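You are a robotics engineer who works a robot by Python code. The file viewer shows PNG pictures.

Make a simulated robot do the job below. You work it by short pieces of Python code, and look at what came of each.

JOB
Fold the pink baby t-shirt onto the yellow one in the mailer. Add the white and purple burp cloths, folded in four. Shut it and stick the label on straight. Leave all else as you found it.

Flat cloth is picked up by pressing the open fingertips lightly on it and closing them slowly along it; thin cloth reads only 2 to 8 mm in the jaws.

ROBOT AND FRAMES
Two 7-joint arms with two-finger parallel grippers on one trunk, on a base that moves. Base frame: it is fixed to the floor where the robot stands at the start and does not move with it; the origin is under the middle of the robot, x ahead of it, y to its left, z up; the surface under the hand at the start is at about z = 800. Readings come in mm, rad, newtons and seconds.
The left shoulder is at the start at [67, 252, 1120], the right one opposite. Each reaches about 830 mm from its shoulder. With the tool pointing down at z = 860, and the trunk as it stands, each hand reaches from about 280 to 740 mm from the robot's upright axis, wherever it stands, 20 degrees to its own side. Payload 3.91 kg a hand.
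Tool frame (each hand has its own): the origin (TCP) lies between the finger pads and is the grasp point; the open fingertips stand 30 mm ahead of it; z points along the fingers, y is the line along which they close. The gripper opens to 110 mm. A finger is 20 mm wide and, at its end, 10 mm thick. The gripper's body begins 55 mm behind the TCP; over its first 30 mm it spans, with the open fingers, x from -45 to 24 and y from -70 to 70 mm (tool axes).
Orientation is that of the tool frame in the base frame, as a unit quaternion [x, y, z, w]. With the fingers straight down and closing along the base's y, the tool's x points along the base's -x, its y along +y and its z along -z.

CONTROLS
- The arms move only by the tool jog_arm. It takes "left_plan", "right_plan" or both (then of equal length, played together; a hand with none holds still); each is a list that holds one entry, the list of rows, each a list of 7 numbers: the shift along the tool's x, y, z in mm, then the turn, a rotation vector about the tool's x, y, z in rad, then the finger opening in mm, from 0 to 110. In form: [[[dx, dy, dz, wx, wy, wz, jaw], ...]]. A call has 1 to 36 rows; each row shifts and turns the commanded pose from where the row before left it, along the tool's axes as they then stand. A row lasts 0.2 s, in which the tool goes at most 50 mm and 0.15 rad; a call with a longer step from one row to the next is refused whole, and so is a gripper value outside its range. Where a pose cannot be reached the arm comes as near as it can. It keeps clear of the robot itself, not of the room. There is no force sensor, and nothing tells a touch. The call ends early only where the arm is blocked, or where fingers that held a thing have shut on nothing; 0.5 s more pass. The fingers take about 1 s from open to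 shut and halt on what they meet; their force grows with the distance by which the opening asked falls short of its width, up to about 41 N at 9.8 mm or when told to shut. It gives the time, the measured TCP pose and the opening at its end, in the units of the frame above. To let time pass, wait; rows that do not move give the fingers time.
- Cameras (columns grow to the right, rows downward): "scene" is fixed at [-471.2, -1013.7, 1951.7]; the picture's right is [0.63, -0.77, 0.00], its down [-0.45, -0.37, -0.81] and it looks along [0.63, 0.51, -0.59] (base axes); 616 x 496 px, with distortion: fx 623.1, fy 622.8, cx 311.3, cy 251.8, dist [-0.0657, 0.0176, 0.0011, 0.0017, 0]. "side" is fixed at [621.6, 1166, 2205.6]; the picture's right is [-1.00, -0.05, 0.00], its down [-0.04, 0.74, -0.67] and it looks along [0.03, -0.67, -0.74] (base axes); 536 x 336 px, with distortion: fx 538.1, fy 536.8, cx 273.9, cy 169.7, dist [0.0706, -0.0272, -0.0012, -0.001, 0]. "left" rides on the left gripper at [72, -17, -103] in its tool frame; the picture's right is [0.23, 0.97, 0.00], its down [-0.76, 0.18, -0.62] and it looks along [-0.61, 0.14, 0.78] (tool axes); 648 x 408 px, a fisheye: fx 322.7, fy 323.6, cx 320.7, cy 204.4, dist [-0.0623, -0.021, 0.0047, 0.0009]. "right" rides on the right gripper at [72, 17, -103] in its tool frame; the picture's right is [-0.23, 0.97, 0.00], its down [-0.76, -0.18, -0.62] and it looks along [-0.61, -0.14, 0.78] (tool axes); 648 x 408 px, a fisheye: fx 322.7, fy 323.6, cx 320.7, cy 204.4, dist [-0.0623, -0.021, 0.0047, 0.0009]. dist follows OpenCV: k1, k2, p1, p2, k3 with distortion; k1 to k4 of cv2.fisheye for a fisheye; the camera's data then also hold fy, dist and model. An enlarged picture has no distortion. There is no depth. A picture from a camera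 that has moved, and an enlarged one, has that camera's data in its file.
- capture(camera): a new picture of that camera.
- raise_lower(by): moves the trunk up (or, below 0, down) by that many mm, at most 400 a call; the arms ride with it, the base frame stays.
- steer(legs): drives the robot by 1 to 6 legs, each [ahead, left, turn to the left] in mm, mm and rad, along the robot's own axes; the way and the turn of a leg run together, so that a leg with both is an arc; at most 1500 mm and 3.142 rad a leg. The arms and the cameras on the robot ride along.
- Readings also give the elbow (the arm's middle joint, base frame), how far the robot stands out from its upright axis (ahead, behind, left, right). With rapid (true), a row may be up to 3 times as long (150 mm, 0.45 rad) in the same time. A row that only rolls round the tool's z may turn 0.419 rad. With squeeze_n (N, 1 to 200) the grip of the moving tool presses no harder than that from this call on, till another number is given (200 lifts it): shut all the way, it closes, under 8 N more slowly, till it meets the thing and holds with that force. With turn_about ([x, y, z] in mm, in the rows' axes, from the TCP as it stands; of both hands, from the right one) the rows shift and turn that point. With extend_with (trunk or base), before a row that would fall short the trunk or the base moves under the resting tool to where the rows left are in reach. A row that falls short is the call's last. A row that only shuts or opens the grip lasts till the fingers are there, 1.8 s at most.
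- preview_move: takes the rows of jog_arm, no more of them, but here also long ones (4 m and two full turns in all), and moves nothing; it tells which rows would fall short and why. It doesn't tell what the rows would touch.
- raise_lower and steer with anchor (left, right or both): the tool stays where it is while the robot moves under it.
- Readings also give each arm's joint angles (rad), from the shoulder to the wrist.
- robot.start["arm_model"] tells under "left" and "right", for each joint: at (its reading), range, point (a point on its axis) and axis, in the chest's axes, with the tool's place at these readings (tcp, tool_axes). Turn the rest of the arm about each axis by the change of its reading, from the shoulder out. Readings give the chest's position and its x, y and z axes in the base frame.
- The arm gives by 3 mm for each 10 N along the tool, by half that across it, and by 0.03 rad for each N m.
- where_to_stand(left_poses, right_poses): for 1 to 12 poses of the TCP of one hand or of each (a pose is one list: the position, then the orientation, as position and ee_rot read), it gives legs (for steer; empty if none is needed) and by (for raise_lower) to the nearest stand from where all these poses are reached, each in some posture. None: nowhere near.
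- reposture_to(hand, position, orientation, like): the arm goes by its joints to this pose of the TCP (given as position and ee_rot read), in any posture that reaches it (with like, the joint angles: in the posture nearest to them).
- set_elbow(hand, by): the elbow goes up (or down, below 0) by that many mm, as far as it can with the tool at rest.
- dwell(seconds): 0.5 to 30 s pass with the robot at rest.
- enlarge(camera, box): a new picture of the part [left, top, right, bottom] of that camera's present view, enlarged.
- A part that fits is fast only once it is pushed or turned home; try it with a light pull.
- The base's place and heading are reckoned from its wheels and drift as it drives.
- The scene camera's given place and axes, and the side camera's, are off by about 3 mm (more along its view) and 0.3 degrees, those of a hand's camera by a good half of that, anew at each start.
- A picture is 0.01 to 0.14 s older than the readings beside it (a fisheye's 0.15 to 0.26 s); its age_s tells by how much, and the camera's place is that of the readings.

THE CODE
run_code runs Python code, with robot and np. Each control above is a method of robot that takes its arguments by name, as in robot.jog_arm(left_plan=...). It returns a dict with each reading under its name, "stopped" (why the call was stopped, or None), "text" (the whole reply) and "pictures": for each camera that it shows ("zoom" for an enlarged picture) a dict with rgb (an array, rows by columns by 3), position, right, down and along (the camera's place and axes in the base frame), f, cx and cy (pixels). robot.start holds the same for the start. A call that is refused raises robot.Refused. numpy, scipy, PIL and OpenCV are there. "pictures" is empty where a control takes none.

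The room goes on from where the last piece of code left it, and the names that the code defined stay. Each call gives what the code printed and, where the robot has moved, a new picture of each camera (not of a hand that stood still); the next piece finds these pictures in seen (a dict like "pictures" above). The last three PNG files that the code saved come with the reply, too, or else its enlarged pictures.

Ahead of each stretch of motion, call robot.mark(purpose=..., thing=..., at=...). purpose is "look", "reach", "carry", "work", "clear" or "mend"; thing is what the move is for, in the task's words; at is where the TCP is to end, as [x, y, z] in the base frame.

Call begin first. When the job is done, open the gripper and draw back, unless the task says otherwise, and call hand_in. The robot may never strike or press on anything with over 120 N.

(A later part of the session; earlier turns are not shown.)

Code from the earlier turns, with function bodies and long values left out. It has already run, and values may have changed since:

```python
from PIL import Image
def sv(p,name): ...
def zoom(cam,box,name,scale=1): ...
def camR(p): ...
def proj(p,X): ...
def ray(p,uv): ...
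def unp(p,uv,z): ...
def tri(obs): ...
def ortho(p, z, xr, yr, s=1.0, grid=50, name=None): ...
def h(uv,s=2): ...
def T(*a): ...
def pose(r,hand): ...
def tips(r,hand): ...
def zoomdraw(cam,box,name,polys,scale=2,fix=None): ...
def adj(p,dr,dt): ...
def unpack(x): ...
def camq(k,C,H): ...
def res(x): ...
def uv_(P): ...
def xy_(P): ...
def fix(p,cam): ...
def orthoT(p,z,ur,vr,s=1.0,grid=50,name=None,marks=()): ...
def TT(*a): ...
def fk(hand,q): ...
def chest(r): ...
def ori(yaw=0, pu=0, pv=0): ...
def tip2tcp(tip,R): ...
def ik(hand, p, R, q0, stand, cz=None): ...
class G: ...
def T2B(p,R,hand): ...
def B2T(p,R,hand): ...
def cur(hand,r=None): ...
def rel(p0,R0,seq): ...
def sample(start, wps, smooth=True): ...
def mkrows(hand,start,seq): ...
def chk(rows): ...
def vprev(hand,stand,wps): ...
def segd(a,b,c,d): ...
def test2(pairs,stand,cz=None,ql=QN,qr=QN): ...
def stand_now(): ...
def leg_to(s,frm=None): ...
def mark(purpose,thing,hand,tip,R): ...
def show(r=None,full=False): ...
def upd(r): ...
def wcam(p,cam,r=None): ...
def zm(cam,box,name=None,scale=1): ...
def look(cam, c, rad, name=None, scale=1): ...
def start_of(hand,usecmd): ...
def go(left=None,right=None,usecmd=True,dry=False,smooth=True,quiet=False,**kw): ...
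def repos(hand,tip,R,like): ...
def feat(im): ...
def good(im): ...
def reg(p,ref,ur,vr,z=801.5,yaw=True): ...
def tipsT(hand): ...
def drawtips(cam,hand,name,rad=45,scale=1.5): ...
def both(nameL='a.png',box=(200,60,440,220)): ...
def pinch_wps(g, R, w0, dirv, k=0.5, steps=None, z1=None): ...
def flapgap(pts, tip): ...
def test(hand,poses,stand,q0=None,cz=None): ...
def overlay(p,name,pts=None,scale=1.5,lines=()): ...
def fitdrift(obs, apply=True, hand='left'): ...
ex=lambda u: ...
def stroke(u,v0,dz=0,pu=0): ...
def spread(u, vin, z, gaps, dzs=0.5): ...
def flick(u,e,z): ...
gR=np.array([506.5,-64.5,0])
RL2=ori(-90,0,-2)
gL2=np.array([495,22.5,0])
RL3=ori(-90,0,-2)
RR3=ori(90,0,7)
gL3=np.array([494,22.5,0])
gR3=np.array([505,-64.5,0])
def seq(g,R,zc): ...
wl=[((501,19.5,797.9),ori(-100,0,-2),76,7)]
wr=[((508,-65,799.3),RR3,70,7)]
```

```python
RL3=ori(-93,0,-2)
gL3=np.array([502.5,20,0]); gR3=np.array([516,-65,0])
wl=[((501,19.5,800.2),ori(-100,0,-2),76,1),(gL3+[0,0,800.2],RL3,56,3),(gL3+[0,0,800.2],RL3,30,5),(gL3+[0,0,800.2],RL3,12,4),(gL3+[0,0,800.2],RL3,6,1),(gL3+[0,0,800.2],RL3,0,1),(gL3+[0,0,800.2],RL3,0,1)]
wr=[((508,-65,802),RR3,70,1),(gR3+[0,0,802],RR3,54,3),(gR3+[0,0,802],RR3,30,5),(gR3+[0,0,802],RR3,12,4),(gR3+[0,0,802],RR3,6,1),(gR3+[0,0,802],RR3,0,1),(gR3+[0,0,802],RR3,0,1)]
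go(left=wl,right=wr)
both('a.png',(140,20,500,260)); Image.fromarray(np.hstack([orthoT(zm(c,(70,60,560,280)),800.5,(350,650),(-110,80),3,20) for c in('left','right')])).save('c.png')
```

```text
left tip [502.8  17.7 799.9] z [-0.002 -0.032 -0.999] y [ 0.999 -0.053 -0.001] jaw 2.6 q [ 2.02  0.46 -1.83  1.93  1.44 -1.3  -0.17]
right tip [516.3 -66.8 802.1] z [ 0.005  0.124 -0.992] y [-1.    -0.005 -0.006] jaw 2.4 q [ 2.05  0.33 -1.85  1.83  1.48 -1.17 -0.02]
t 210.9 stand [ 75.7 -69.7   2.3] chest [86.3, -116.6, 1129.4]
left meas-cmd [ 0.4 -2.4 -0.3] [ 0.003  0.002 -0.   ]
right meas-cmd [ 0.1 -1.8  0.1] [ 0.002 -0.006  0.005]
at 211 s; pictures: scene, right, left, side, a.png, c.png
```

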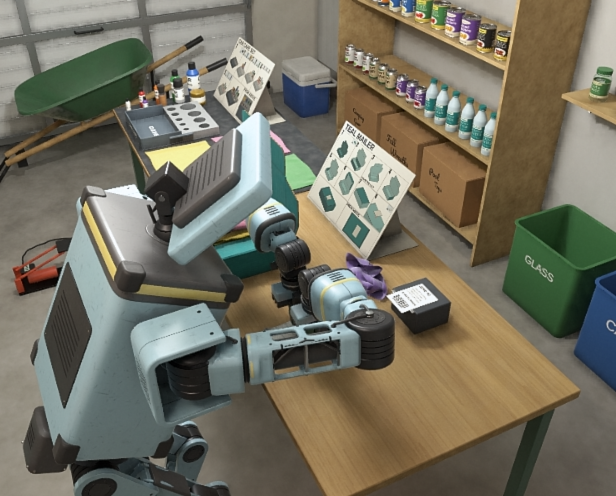

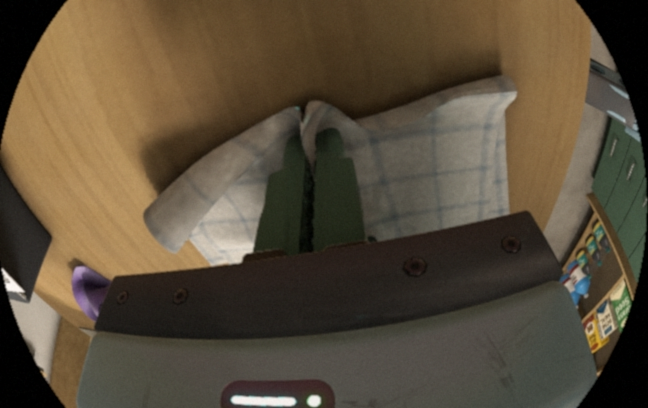

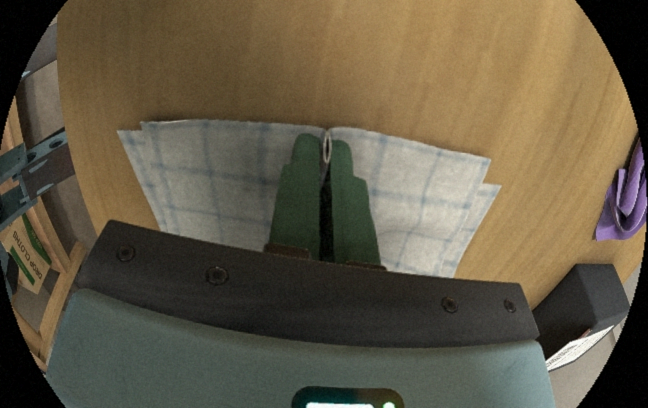

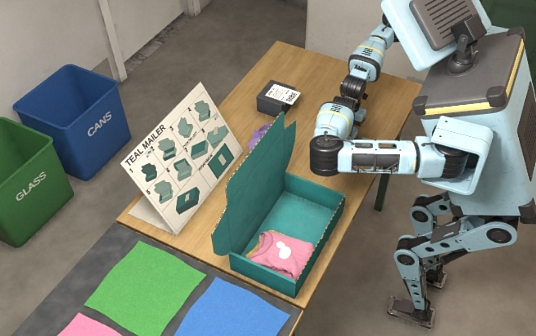

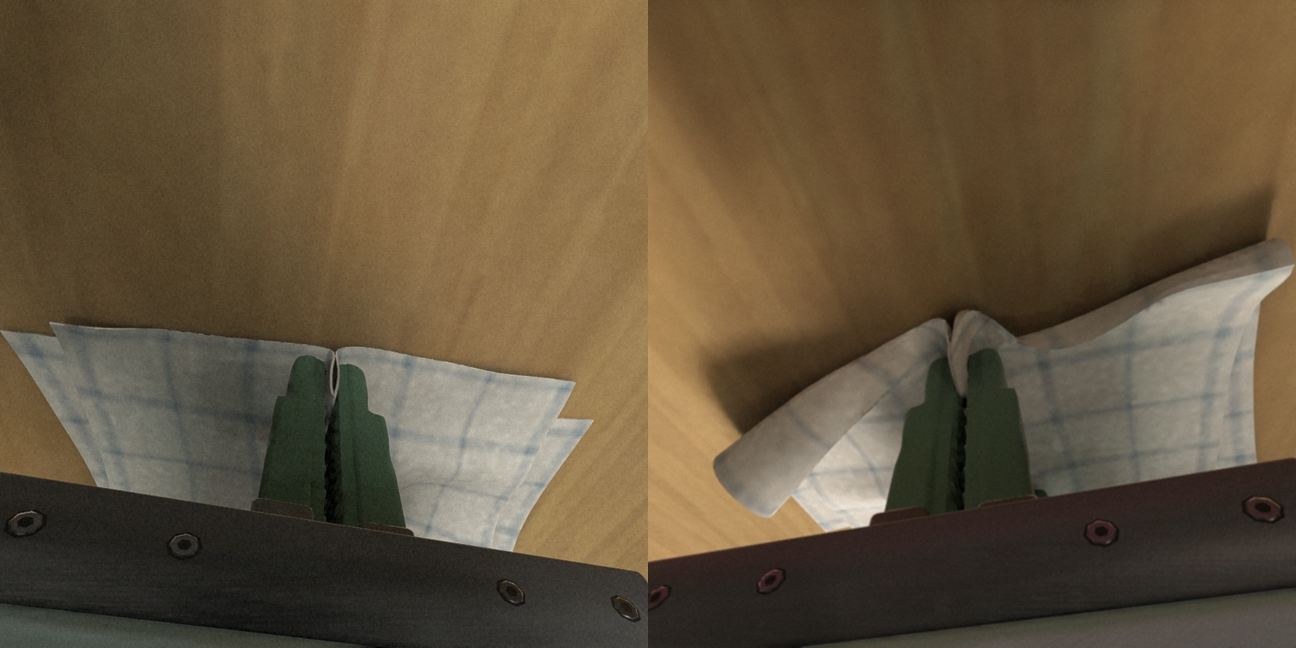

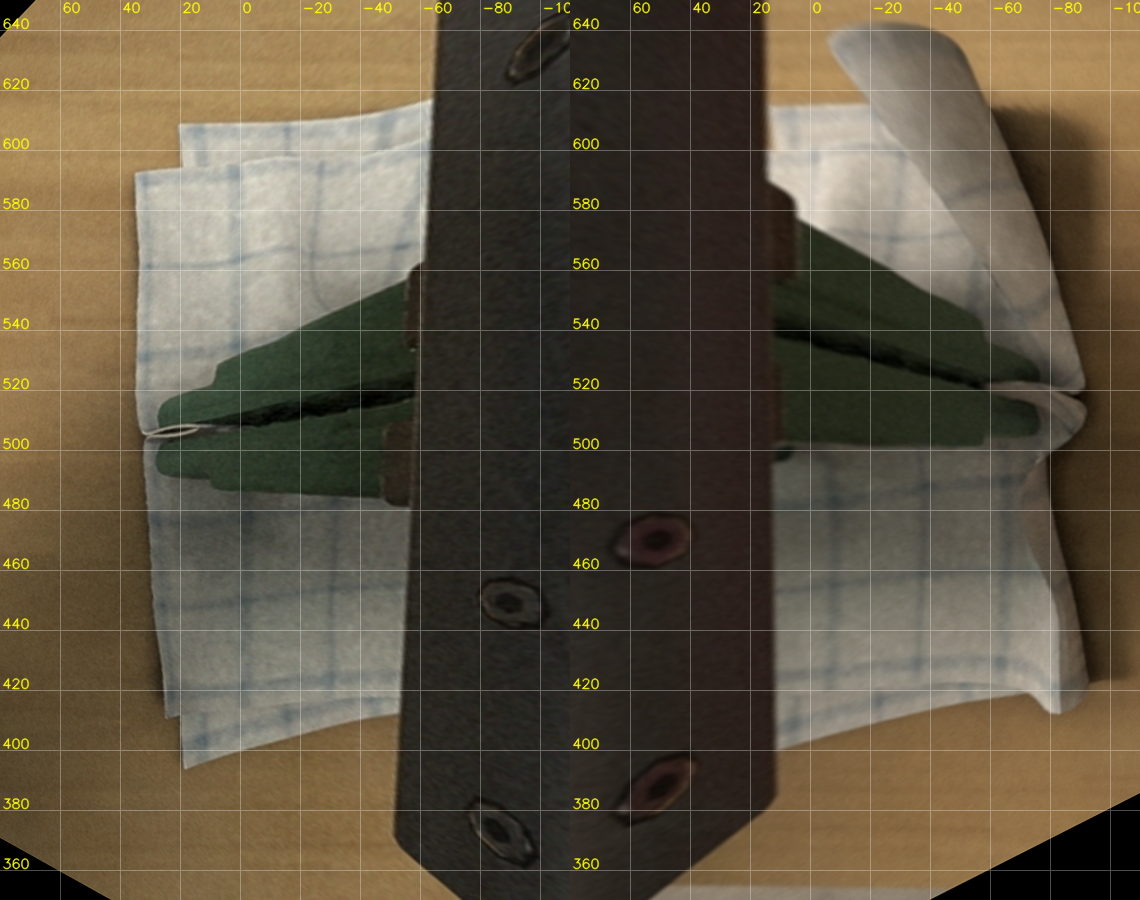

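```python
show()
mark('work','white burp cloth','left',(502,20,870),RL3)
r=go(left=[((502.5,21,830),RL3,0,3),((502.5,22,868),RL3,0,4)],right=[((515,-65,832),RR3,0,3),((513,-66,870),RR3,0,4)])
both('a.png',(140,20,500,260)); Image.fromarray(np.hstack([orthoT(zm(c,(70,40,560,260)),800.5,(350,650),(-110,80),3,20) for c in('left','right')])).save('c.png')
look('scene',(505,-20,830),110,'b.png',1.5);
```

```text
left tip [502.8  17.7 799.9] z [-0.002 -0.032 -0.999] y [ 0.999 -0.053 -0.001] jaw 2.6 q [ 2.02  0.46 -1.83  1.93  1.44 -1.3  -0.17]
right tip [516.3 -66.8 802.1] z [ 0.005  0.124 -0.992] y [-1.    -0.005 -0.006] jaw 2.4 q [ 2.05  0.33 -1.85  1.83  1.48 -1.17 -0.02]
t 210.9 stand [ 75.7 -69.7   2.3] chest [86.3, -116.6, 1129.4]
left tip [503.1  18.8 868.3] z [-0.    -0.036 -0.999] y [ 0.999 -0.053  0.002] jaw 2.6 q [ 2.13  0.48 -1.74  1.98  1.57 -1.38 -0.18]
right tip [513.4 -66.8 870.8] z [ 0.003  0.128 -0.992] y [-1.    -0.005 -0.003] jaw 2.4 q [ 2.14  0.36 -1.76  1.88  1.59 -1.27 -0.02]
t 212.7 stand [ 75.7 -69.7   2.3] chest [86.4, -116.5, 1130.4]
left meas-cmd [ 0.6 -3.2  0.3] [-0.001  0.    -0.   ]
right meas-cmd [ 0.3 -1.   0.8] [ 0.006 -0.003  0.005]
at 213 s; pictures: scene, right, left, side, a.png, c.png, b.png
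```

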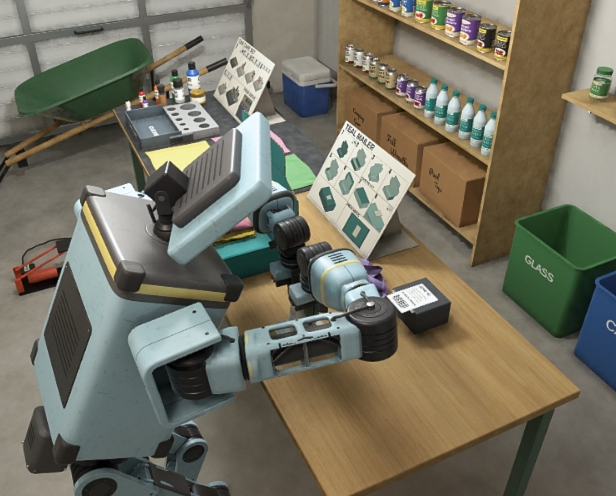

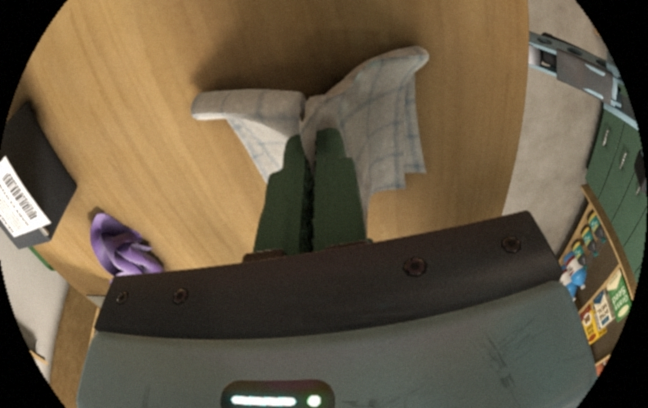

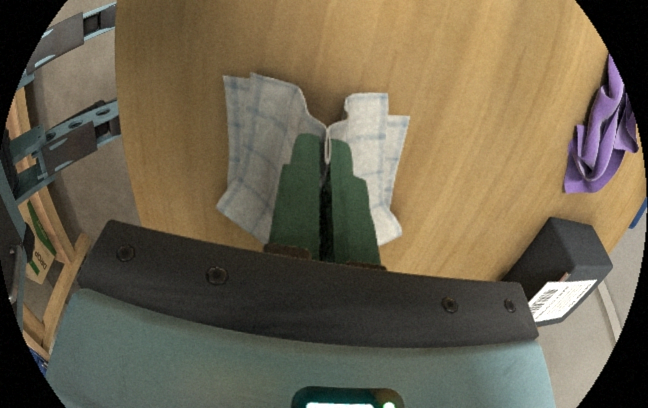

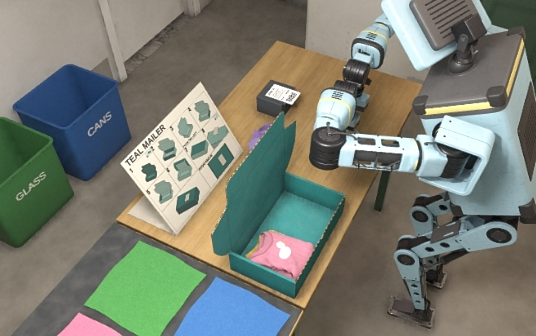

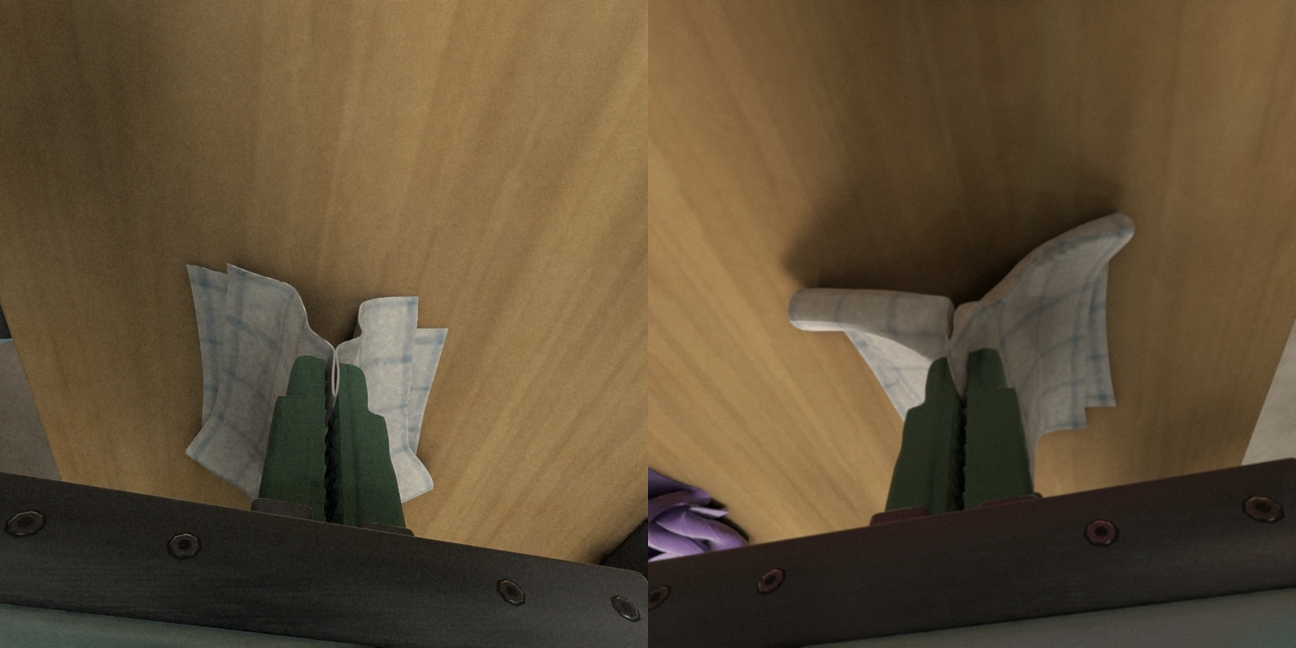

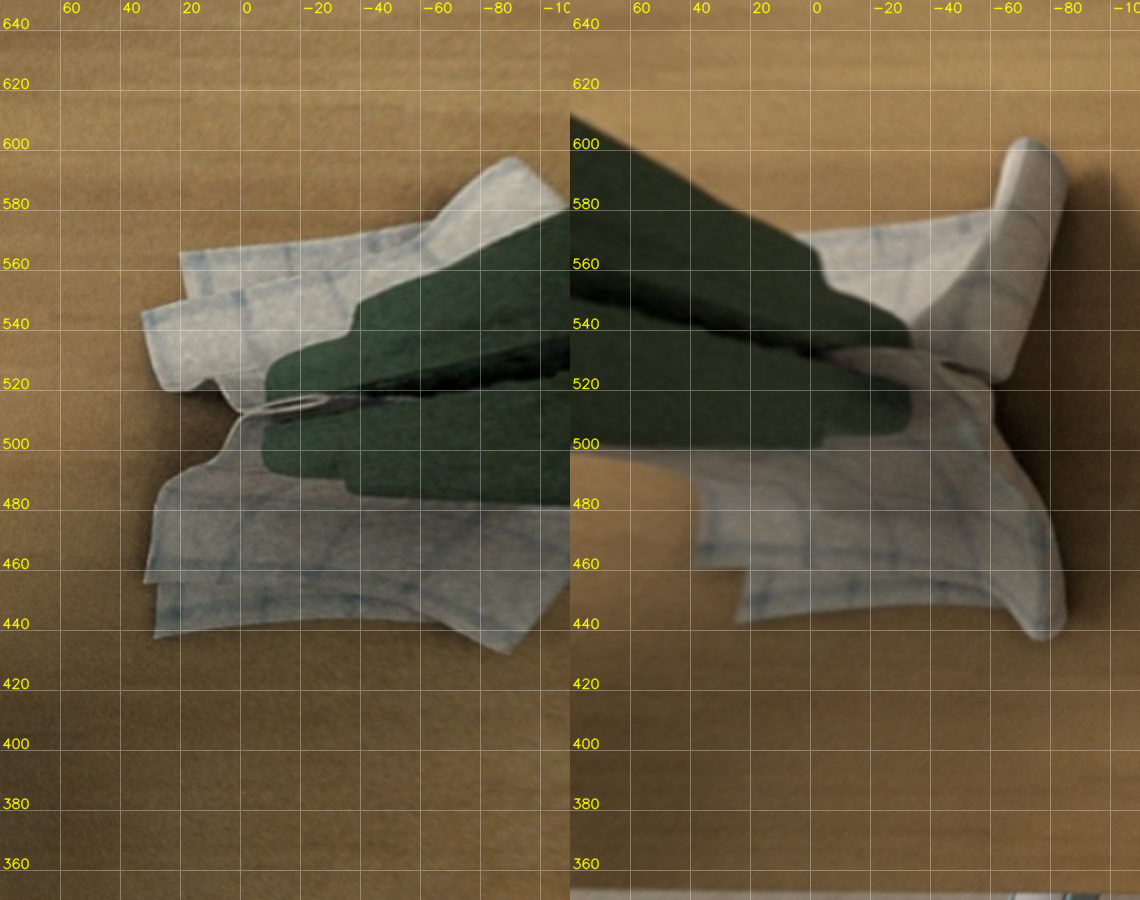

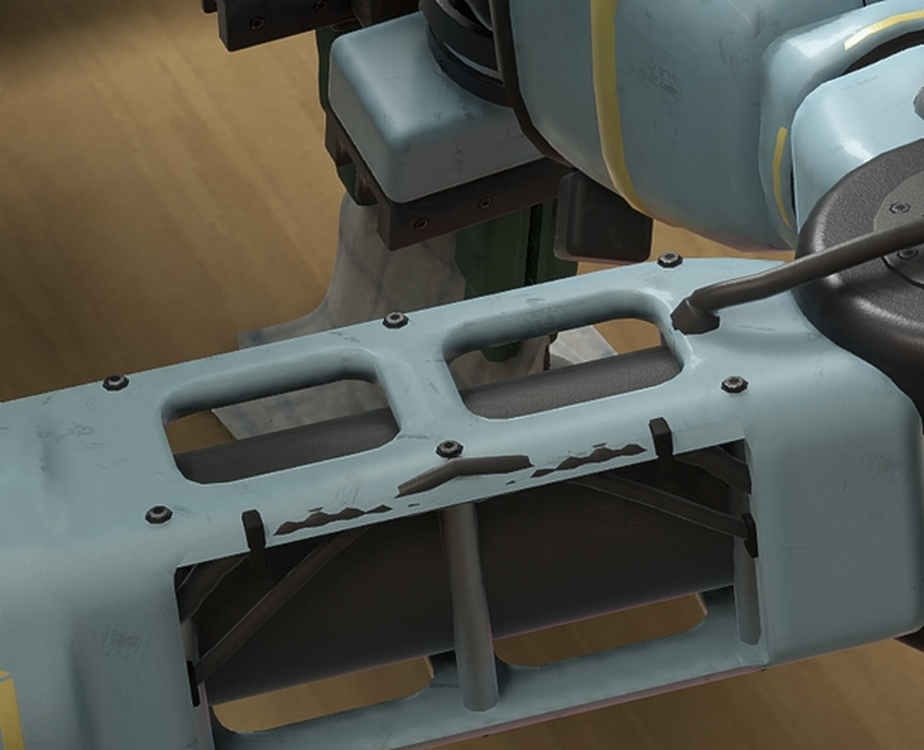

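```python
show()
print(stand_now())
print(G.cmd)
```

```text
left tip [503.1  18.8 868.3] z [-0.    -0.036 -0.999] y [ 0.999 -0.053  0.002] jaw 2.6 q [ 2.13  0.48 -1.74  1.98  1.57 -1.38 -0.18]
right tip [513.4 -66.8 870.8] z [ 0.003  0.128 -0.992] y [-1.    -0.005 -0.003] jaw 2.4 q [ 2.14  0.36 -1.76  1.88  1.59 -1.27 -0.02]
t 212.7 stand [ 75.7 -69.7   2.3] chest [86.4, -116.5, 1130.4]
[ 75.6749 -69.7036   2.3335]
{'left': (array([ 466.0094, -194.5962,  897.9817]), array([[ 0.4766,  0.879 , -0.015 ],
       [ 0.8784, -0.4768, -0.0315],
       [-0.0349,  0.0018, -0.9994]]), 0.0), 'right': (array([ 435.6062, -282.7991,  899.7764]), array([[-0.427 , -0.9027,  0.0524],
       [-0.896 ,  0.4302,  0.11  ],
       [-0.1219,  0.    , -0.9925]]), 0.0)}
at 213 s; pictures: none, as the robot has not moved
```

```python
look('scene',(500,-20,820),230,'a.png')
look('side',(500,150,820),420,'b.png')
p=robot.capture(camera='scene')['pictures']['scene']; Image.fromarray(p['rgb']).resize((1232,992),Image.LANCZOS).save('c.png')
```

```text
at 213 s; pictures: a.png, b.png, c.png
```

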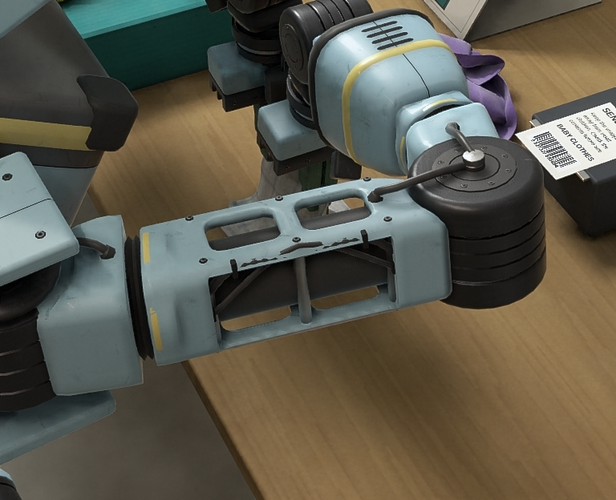

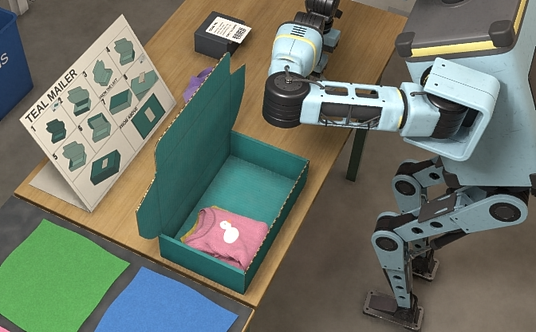

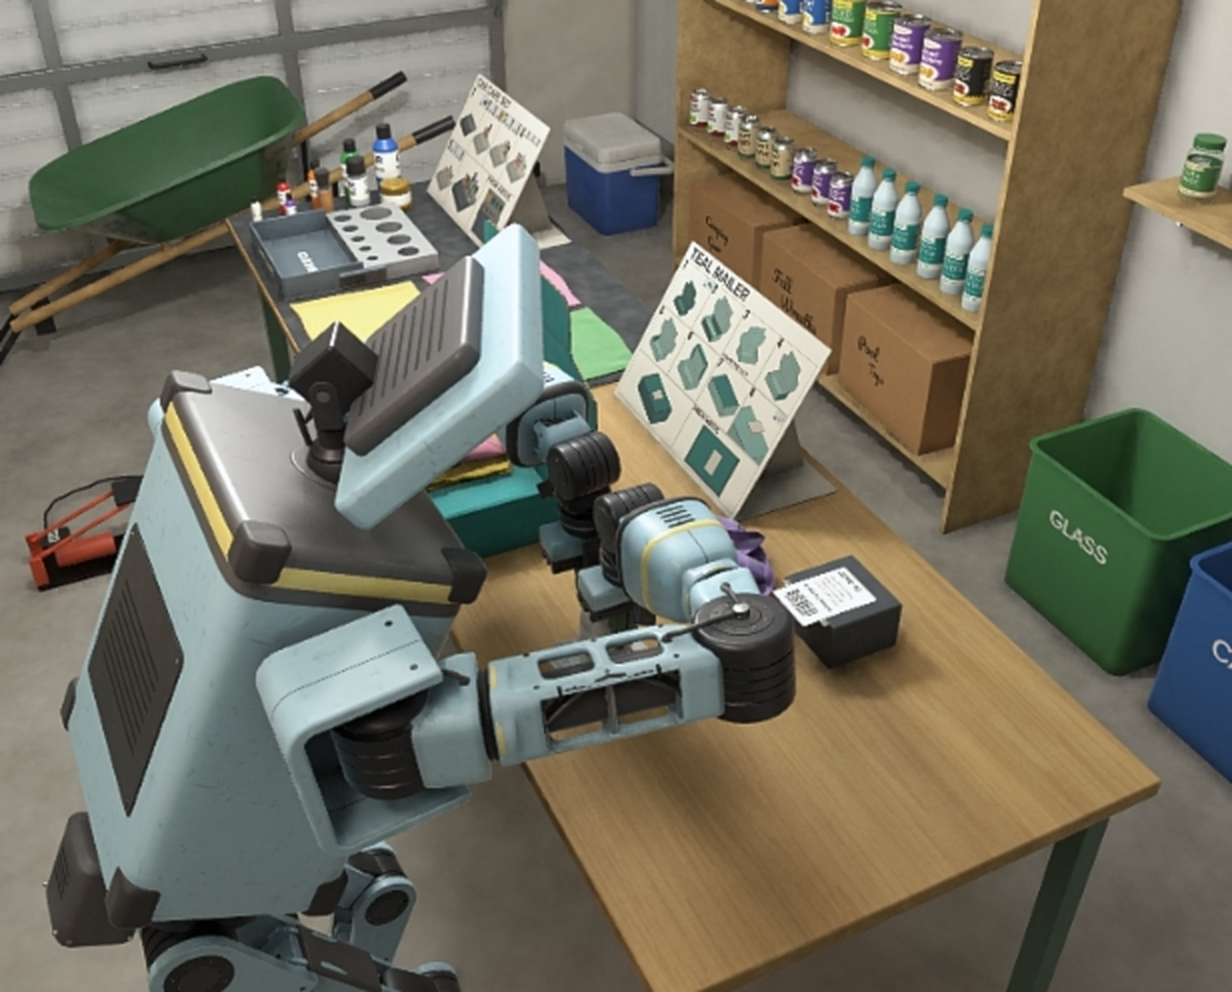

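```python
L1=np.array([478,21,1020.]); R1=np.array([484,-67,1021.])
RL4=ori(-91,0,-3); RR4=ori(90,0,7)
wl=[(np.array([503,20,925.]),RL3,0,3),(L1,RL4,0,5)]; wr=[(np.array([512,-67,927.]),RR3,0,3),(R1,RR4,0,5)]
r=go(left=wl,right=wr,dry=True)
if 'every row' in r['text']:
    mark('work','white burp cloth','left',L1,RL4)
    r=go(left=wl,right=wr)
    both('a.png',(120,20,520,300))
    look('scene',(480,-20,950),200,'b.png')
    look('side',(480,-20,950),200,'c.png')
```

```text
left 8 rows, max step (np.float64(20.6), np.float64(0.008))
right 8 rows, max step (np.float64(20.5), np.float64(0.0))
every row is in reach
left tip [ 478.5   17.3 1019.8] z [-0.003 -0.056 -0.998] y [ 1.    -0.022 -0.001] jaw 2.6 q [ 2.37  0.51 -1.54  2.    1.9  -1.57 -0.13]
right tip [ 484.6  -67.6 1022.1] z [-0.001  0.13  -0.991] y [-1.    -0.002  0.   ] jaw 2.4 q [ 2.39  0.38 -1.56  1.92  1.9  -1.46  0.01]
t 215.0 stand [ 75.7 -69.7   2.3] chest [86.6, -116.6, 1130.4]
left meas-cmd [ 0.5 -3.6 -0.2] [-0.003  0.002 -0.005]
right meas-cmd [ 0.6 -0.9  1. ] [0.008 0.    0.002]
at 216 s; pictures: scene, right, left, side, a.png, b.png, c.png
```

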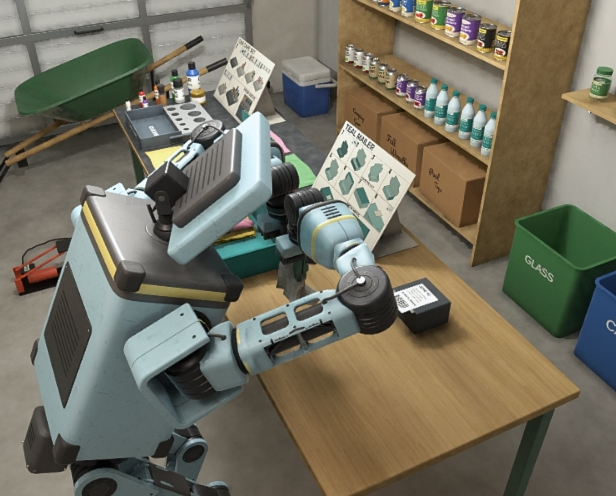

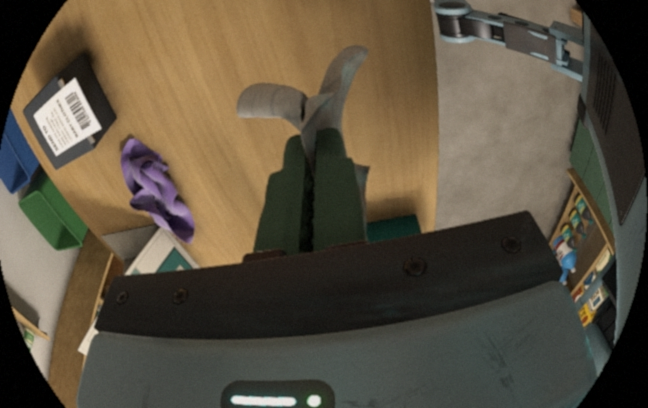

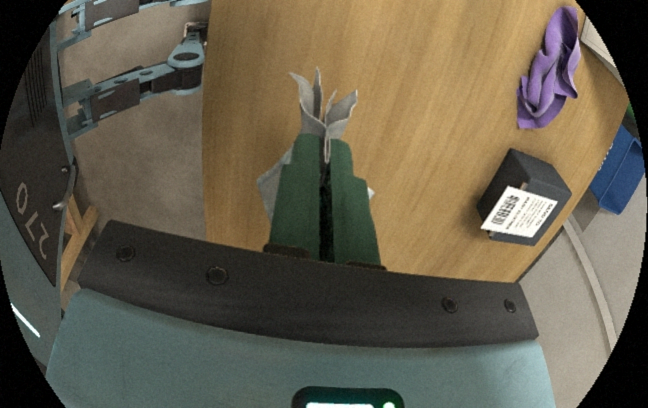

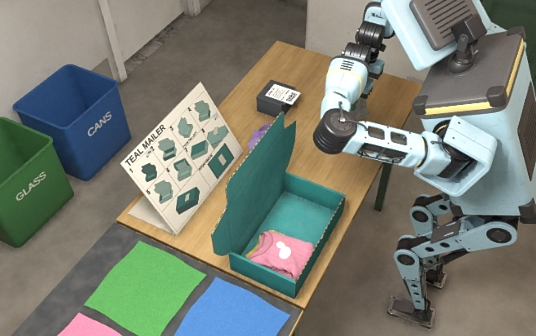

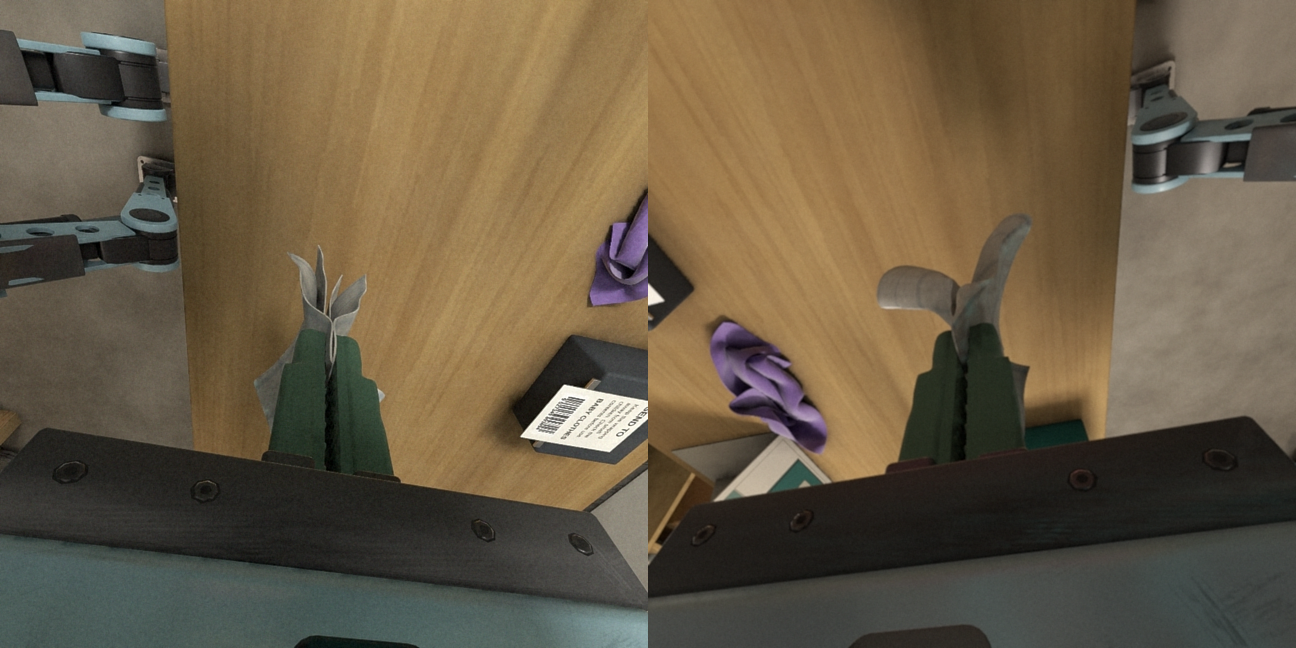

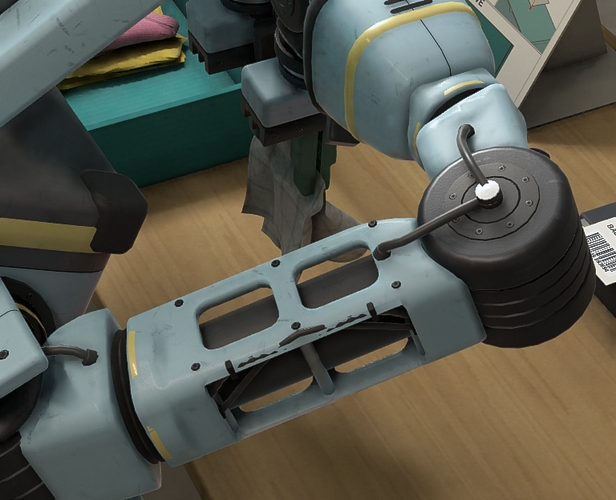

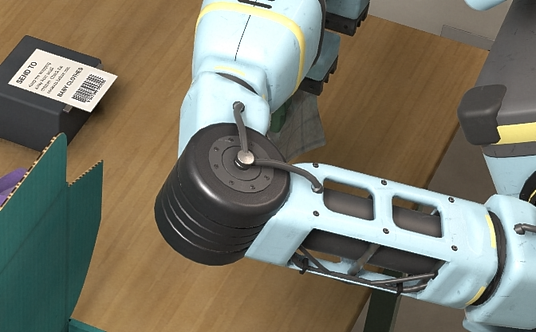

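```python
a=zm('left',(230,40,410,240),'a.png'); b=zm('right',(215,20,405,220),'b.png')
c=look('scene',(480,-20,965),85,'c.png',1.5)
print(a['rgb'].shape,b['rgb'].shape)
```

```text
(648, 648, 3) (648, 648, 3)
at 216 s; pictures: a.png, b.png, c.png
```

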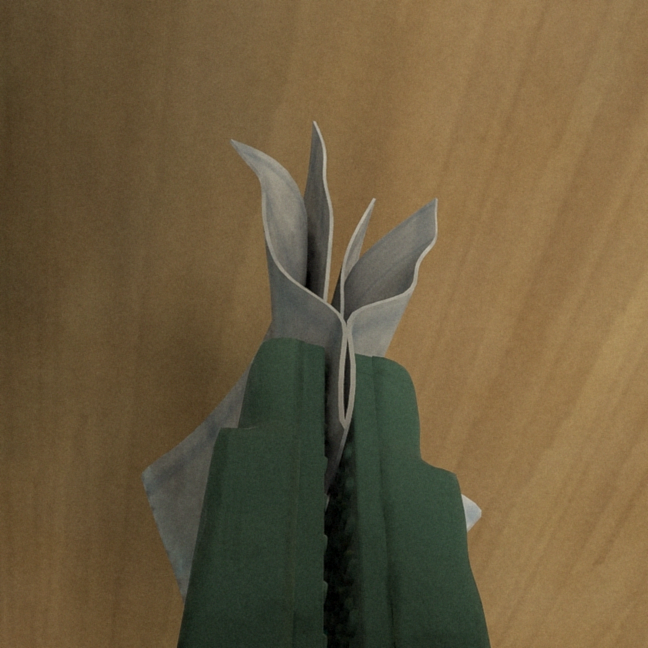

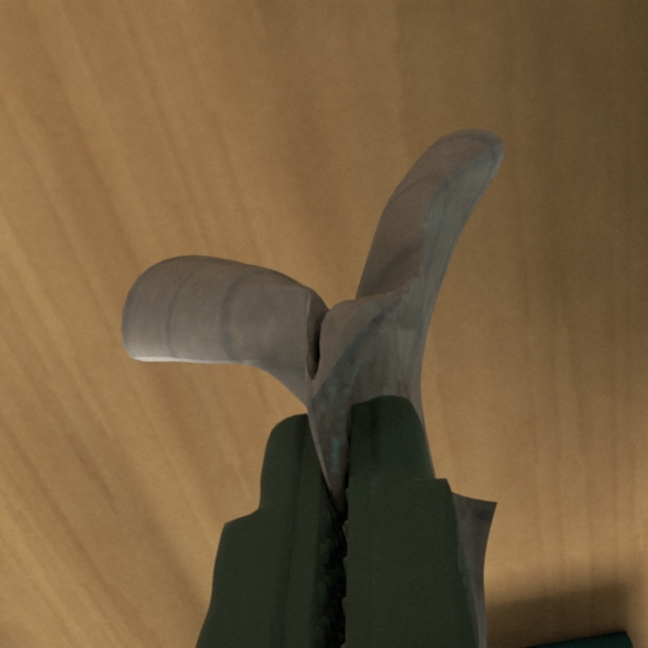

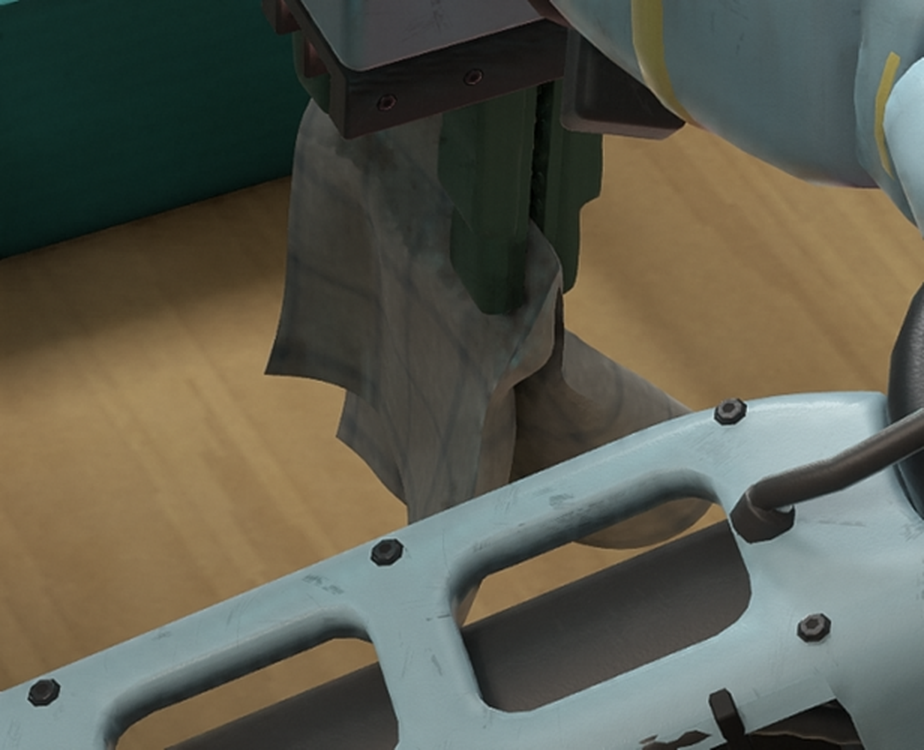

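```python
def T(obs):
    X,res=tri(obs); return uv_(X).round(0),res
print('outer near',T([(a,(232,141)),(c,h((267,374),1.5))]),T([(a,(232,141)),(b,(496,502))]))
print('inner near',T([(a,(316,122)),(c,h((338,436),1.5))]))
print('fold near',T([(a,(142,473)),(b,(500,140))]),T([(b,(500,140)),(c,h((460,625),1.5))]))
print('fold far',T([(a,(480,512)),(b,(128,352))]),T([(b,(125,320)),(c,h((705,490),1.5))]))
for S in [(75,215,0),(75,260,0),(60,300,0)]:
    print(S)
    for (tl,Rl),(tr,Rr) in [(((478,402,1020),RL4),((484,315,1021),RR4)),(((535,402,905),ori(-90,8,-3)),((541,315,906),ori(90,8,7))),(((445,402,812),RL4),((451,315,814),RR4))]:
        test('left',[(np.array(tl,float),Rl)],S); test('right',[(np.array(tr,float),Rr)],S)
```

```text
outer near (array([453.,  27., 936.]), array([2.2, 2.2])) (array([456.,  25., 932.]), array([1.6, 1.6]))
inner near (array([471.,  27., 909.]), array([2.4, 2.4]))
fold near (array([443., -79., 927.]), array([1.6, 1.6])) (array([448., -88., 947.]), array([2.4, 2.4]))
fold far (array([542., -58., 945.]), array([2., 2.])) (array([536., -62., 938.]), array([7.5, 7.5]))
(75, 215, 0)
left [ 478.  402. 1020.] [ 2.16  0.83 -1.28  2.14  1.84 -1.79 -0.24] err 0 0.00 elbow [ 385.  694. 1151.] lid gap [223. 126. 113.]
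right [ 484.  315. 1021.] [ 2.2   0.02 -1.36  1.61  1.71 -1.65  0.06] err 0 0.00 elbow [ 471.  -13. 1172.] lid gap [264. 119. 107.]
left [535. 402. 905.] [ 2.11  0.85 -1.61  2.12  1.47 -1.46 -0.29] err 0 0.00 elbow [ 384.  697. 1129.] lid gap [217.  87.  57.]
right [541. 315. 906.] [ 2.1   0.03 -1.61  1.59  1.47 -1.41  0.01] err 0 0.00 elbow [ 476.  -18. 1132.] lid gap [253.  81.  51.]
left [445. 402. 812.] [ 1.99  0.89 -1.8   2.29  1.35 -1.33 -0.16] err 0 0.00 elbow [ 374.  707. 1095.] lid gap [220. 146. 146.]
right [451. 315. 814.] [ 1.94  0.03 -1.72  1.75  1.4  -1.32  0.17] err 0 0.00 elbow [ 473.  -17. 1076.] lid gap [244. 133. 140.]
(75, 260, 0)
left [ 478.  402. 1020.] [ 2.16  0.7  -1.29  2.1   1.83 -1.77 -0.14] err 0 0.00 elbow [ 414.  703. 1156.] lid gap [200. 126. 113.]
right [ 484.  315. 1021.] [ 2.19  0.15 -1.35  1.75  1.73 -1.66  0.06] err 0 0.00 elbow [ 472.  -12. 1169.] lid gap [262. 119. 107.]
left [535. 402. 905.] [ 2.11  0.72 -1.62  2.08  1.47 -1.46 -0.19] err 0 0.00 elbow [ 413.  708. 1132.] lid gap [192.  87.  57.]
right [541. 315. 906.] [ 2.1   0.17 -1.61  1.72  1.47 -1.41  0.  ] err 0 0.00 elbow [ 475.  -18. 1132.] lid gap [253.  81.  51.]
left [445. 402. 812.] [ 1.99  0.73 -1.8   2.25  1.35 -1.34 -0.05] err 0 0.00 elbow [ 407.  713. 1094.] lid gap [188. 146. 146.]
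right [451. 315. 814.] [ 1.95  0.16 -1.73  1.88  1.39 -1.31  0.17] err 0 0.00 elbow [ 473.  -16. 1079.] lid gap [244. 133. 140.]
(60, 300, 0)
left [ 478.  402. 1020.] [ 2.17  0.57 -1.32  2.    1.8  -1.76 -0.11] err 0 0.00 elbow [ 421.  706. 1160.] lid gap [196. 126. 113.]
right [ 484.  315. 1021.] [ 2.18  0.26 -1.34  1.8   1.74 -1.67 -0.  ] err 0 0.00 elbow [ 453.  -10. 1165.] lid gap [268. 120. 107.]
left [535. 402. 905.] [ 2.12  0.58 -1.62  1.98  1.47 -1.46 -0.16] err 0 0.00 elbow [ 421.  710. 1134.] lid gap [185.  87.  57.]
right [541. 315. 906.] [ 2.1   0.28 -1.61  1.77  1.47 -1.41 -0.06] err 0 0.00 elbow [ 455.  -15. 1131.] lid gap [261.  81.  51.]
left [445. 402. 812.] [ 1.99  0.6  -1.78  2.15  1.38 -1.34 -0.01] err 0 0.00 elbow [ 417.  715. 1091.] lid gap [178. 146. 146.]
right [451. 315. 814.] [ 1.96  0.28 -1.73  1.94  1.39 -1.31  0.1 ] err 0 0.00 elbow [ 453.  -17. 1081.] lid gap [255. 140. 140.]
at 216 s; pictures: none, as the robot has not moved
```

```python
S=(75,215,0)
robot.mark(purpose='carry',thing='white burp cloth',at=[float(x) for x in np.round(xy_(np.array([462,418,842.])),1)])
print(leg_to(S))
r=upd(robot.steer(legs=[leg_to(S)])); G.cmd={k:(*pose(r,k),v[2]) for k,v in G.cmd.items()}
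show(r)
pl=wcam(robot.capture(camera='left')['pictures']['left'],'left'); pr=wcam(robot.capture(camera='right')['pictures']['right'],'right')
LM=['b_fr','b_br','b_br0','b_fl','lab_fl','lab_fr','lab_nl','lab_nr','dustR','dustL','lidR','lidL']
overlay(pl,'a.png',LM,2); overlay(pr,'b.png',LM,2)
```

```text
[5.122632138477478, 284.6780078842865, -0.040726454266824696]
left tip [ 480.5  294.4 1020. ] z [-0.006 -0.056 -0.998] y [ 0.998 -0.056 -0.003] jaw 2.6 q [ 2.37  0.51 -1.54  2.    1.9  -1.57 -0.13]
right tip [ 484.   209.5 1021.8] z [ 0.005  0.131 -0.991] y [-0.999  0.035 -0.   ] jaw 2.4 q [ 2.39  0.38 -1.56  1.92  1.9  -1.46  0.01]
t 218.9 stand [ 75.3 218.4   0.2] chest [210.5, 145.3, 1130.4]
at 220 s; pictures: scene, right, left, side, a.png, b.png
```

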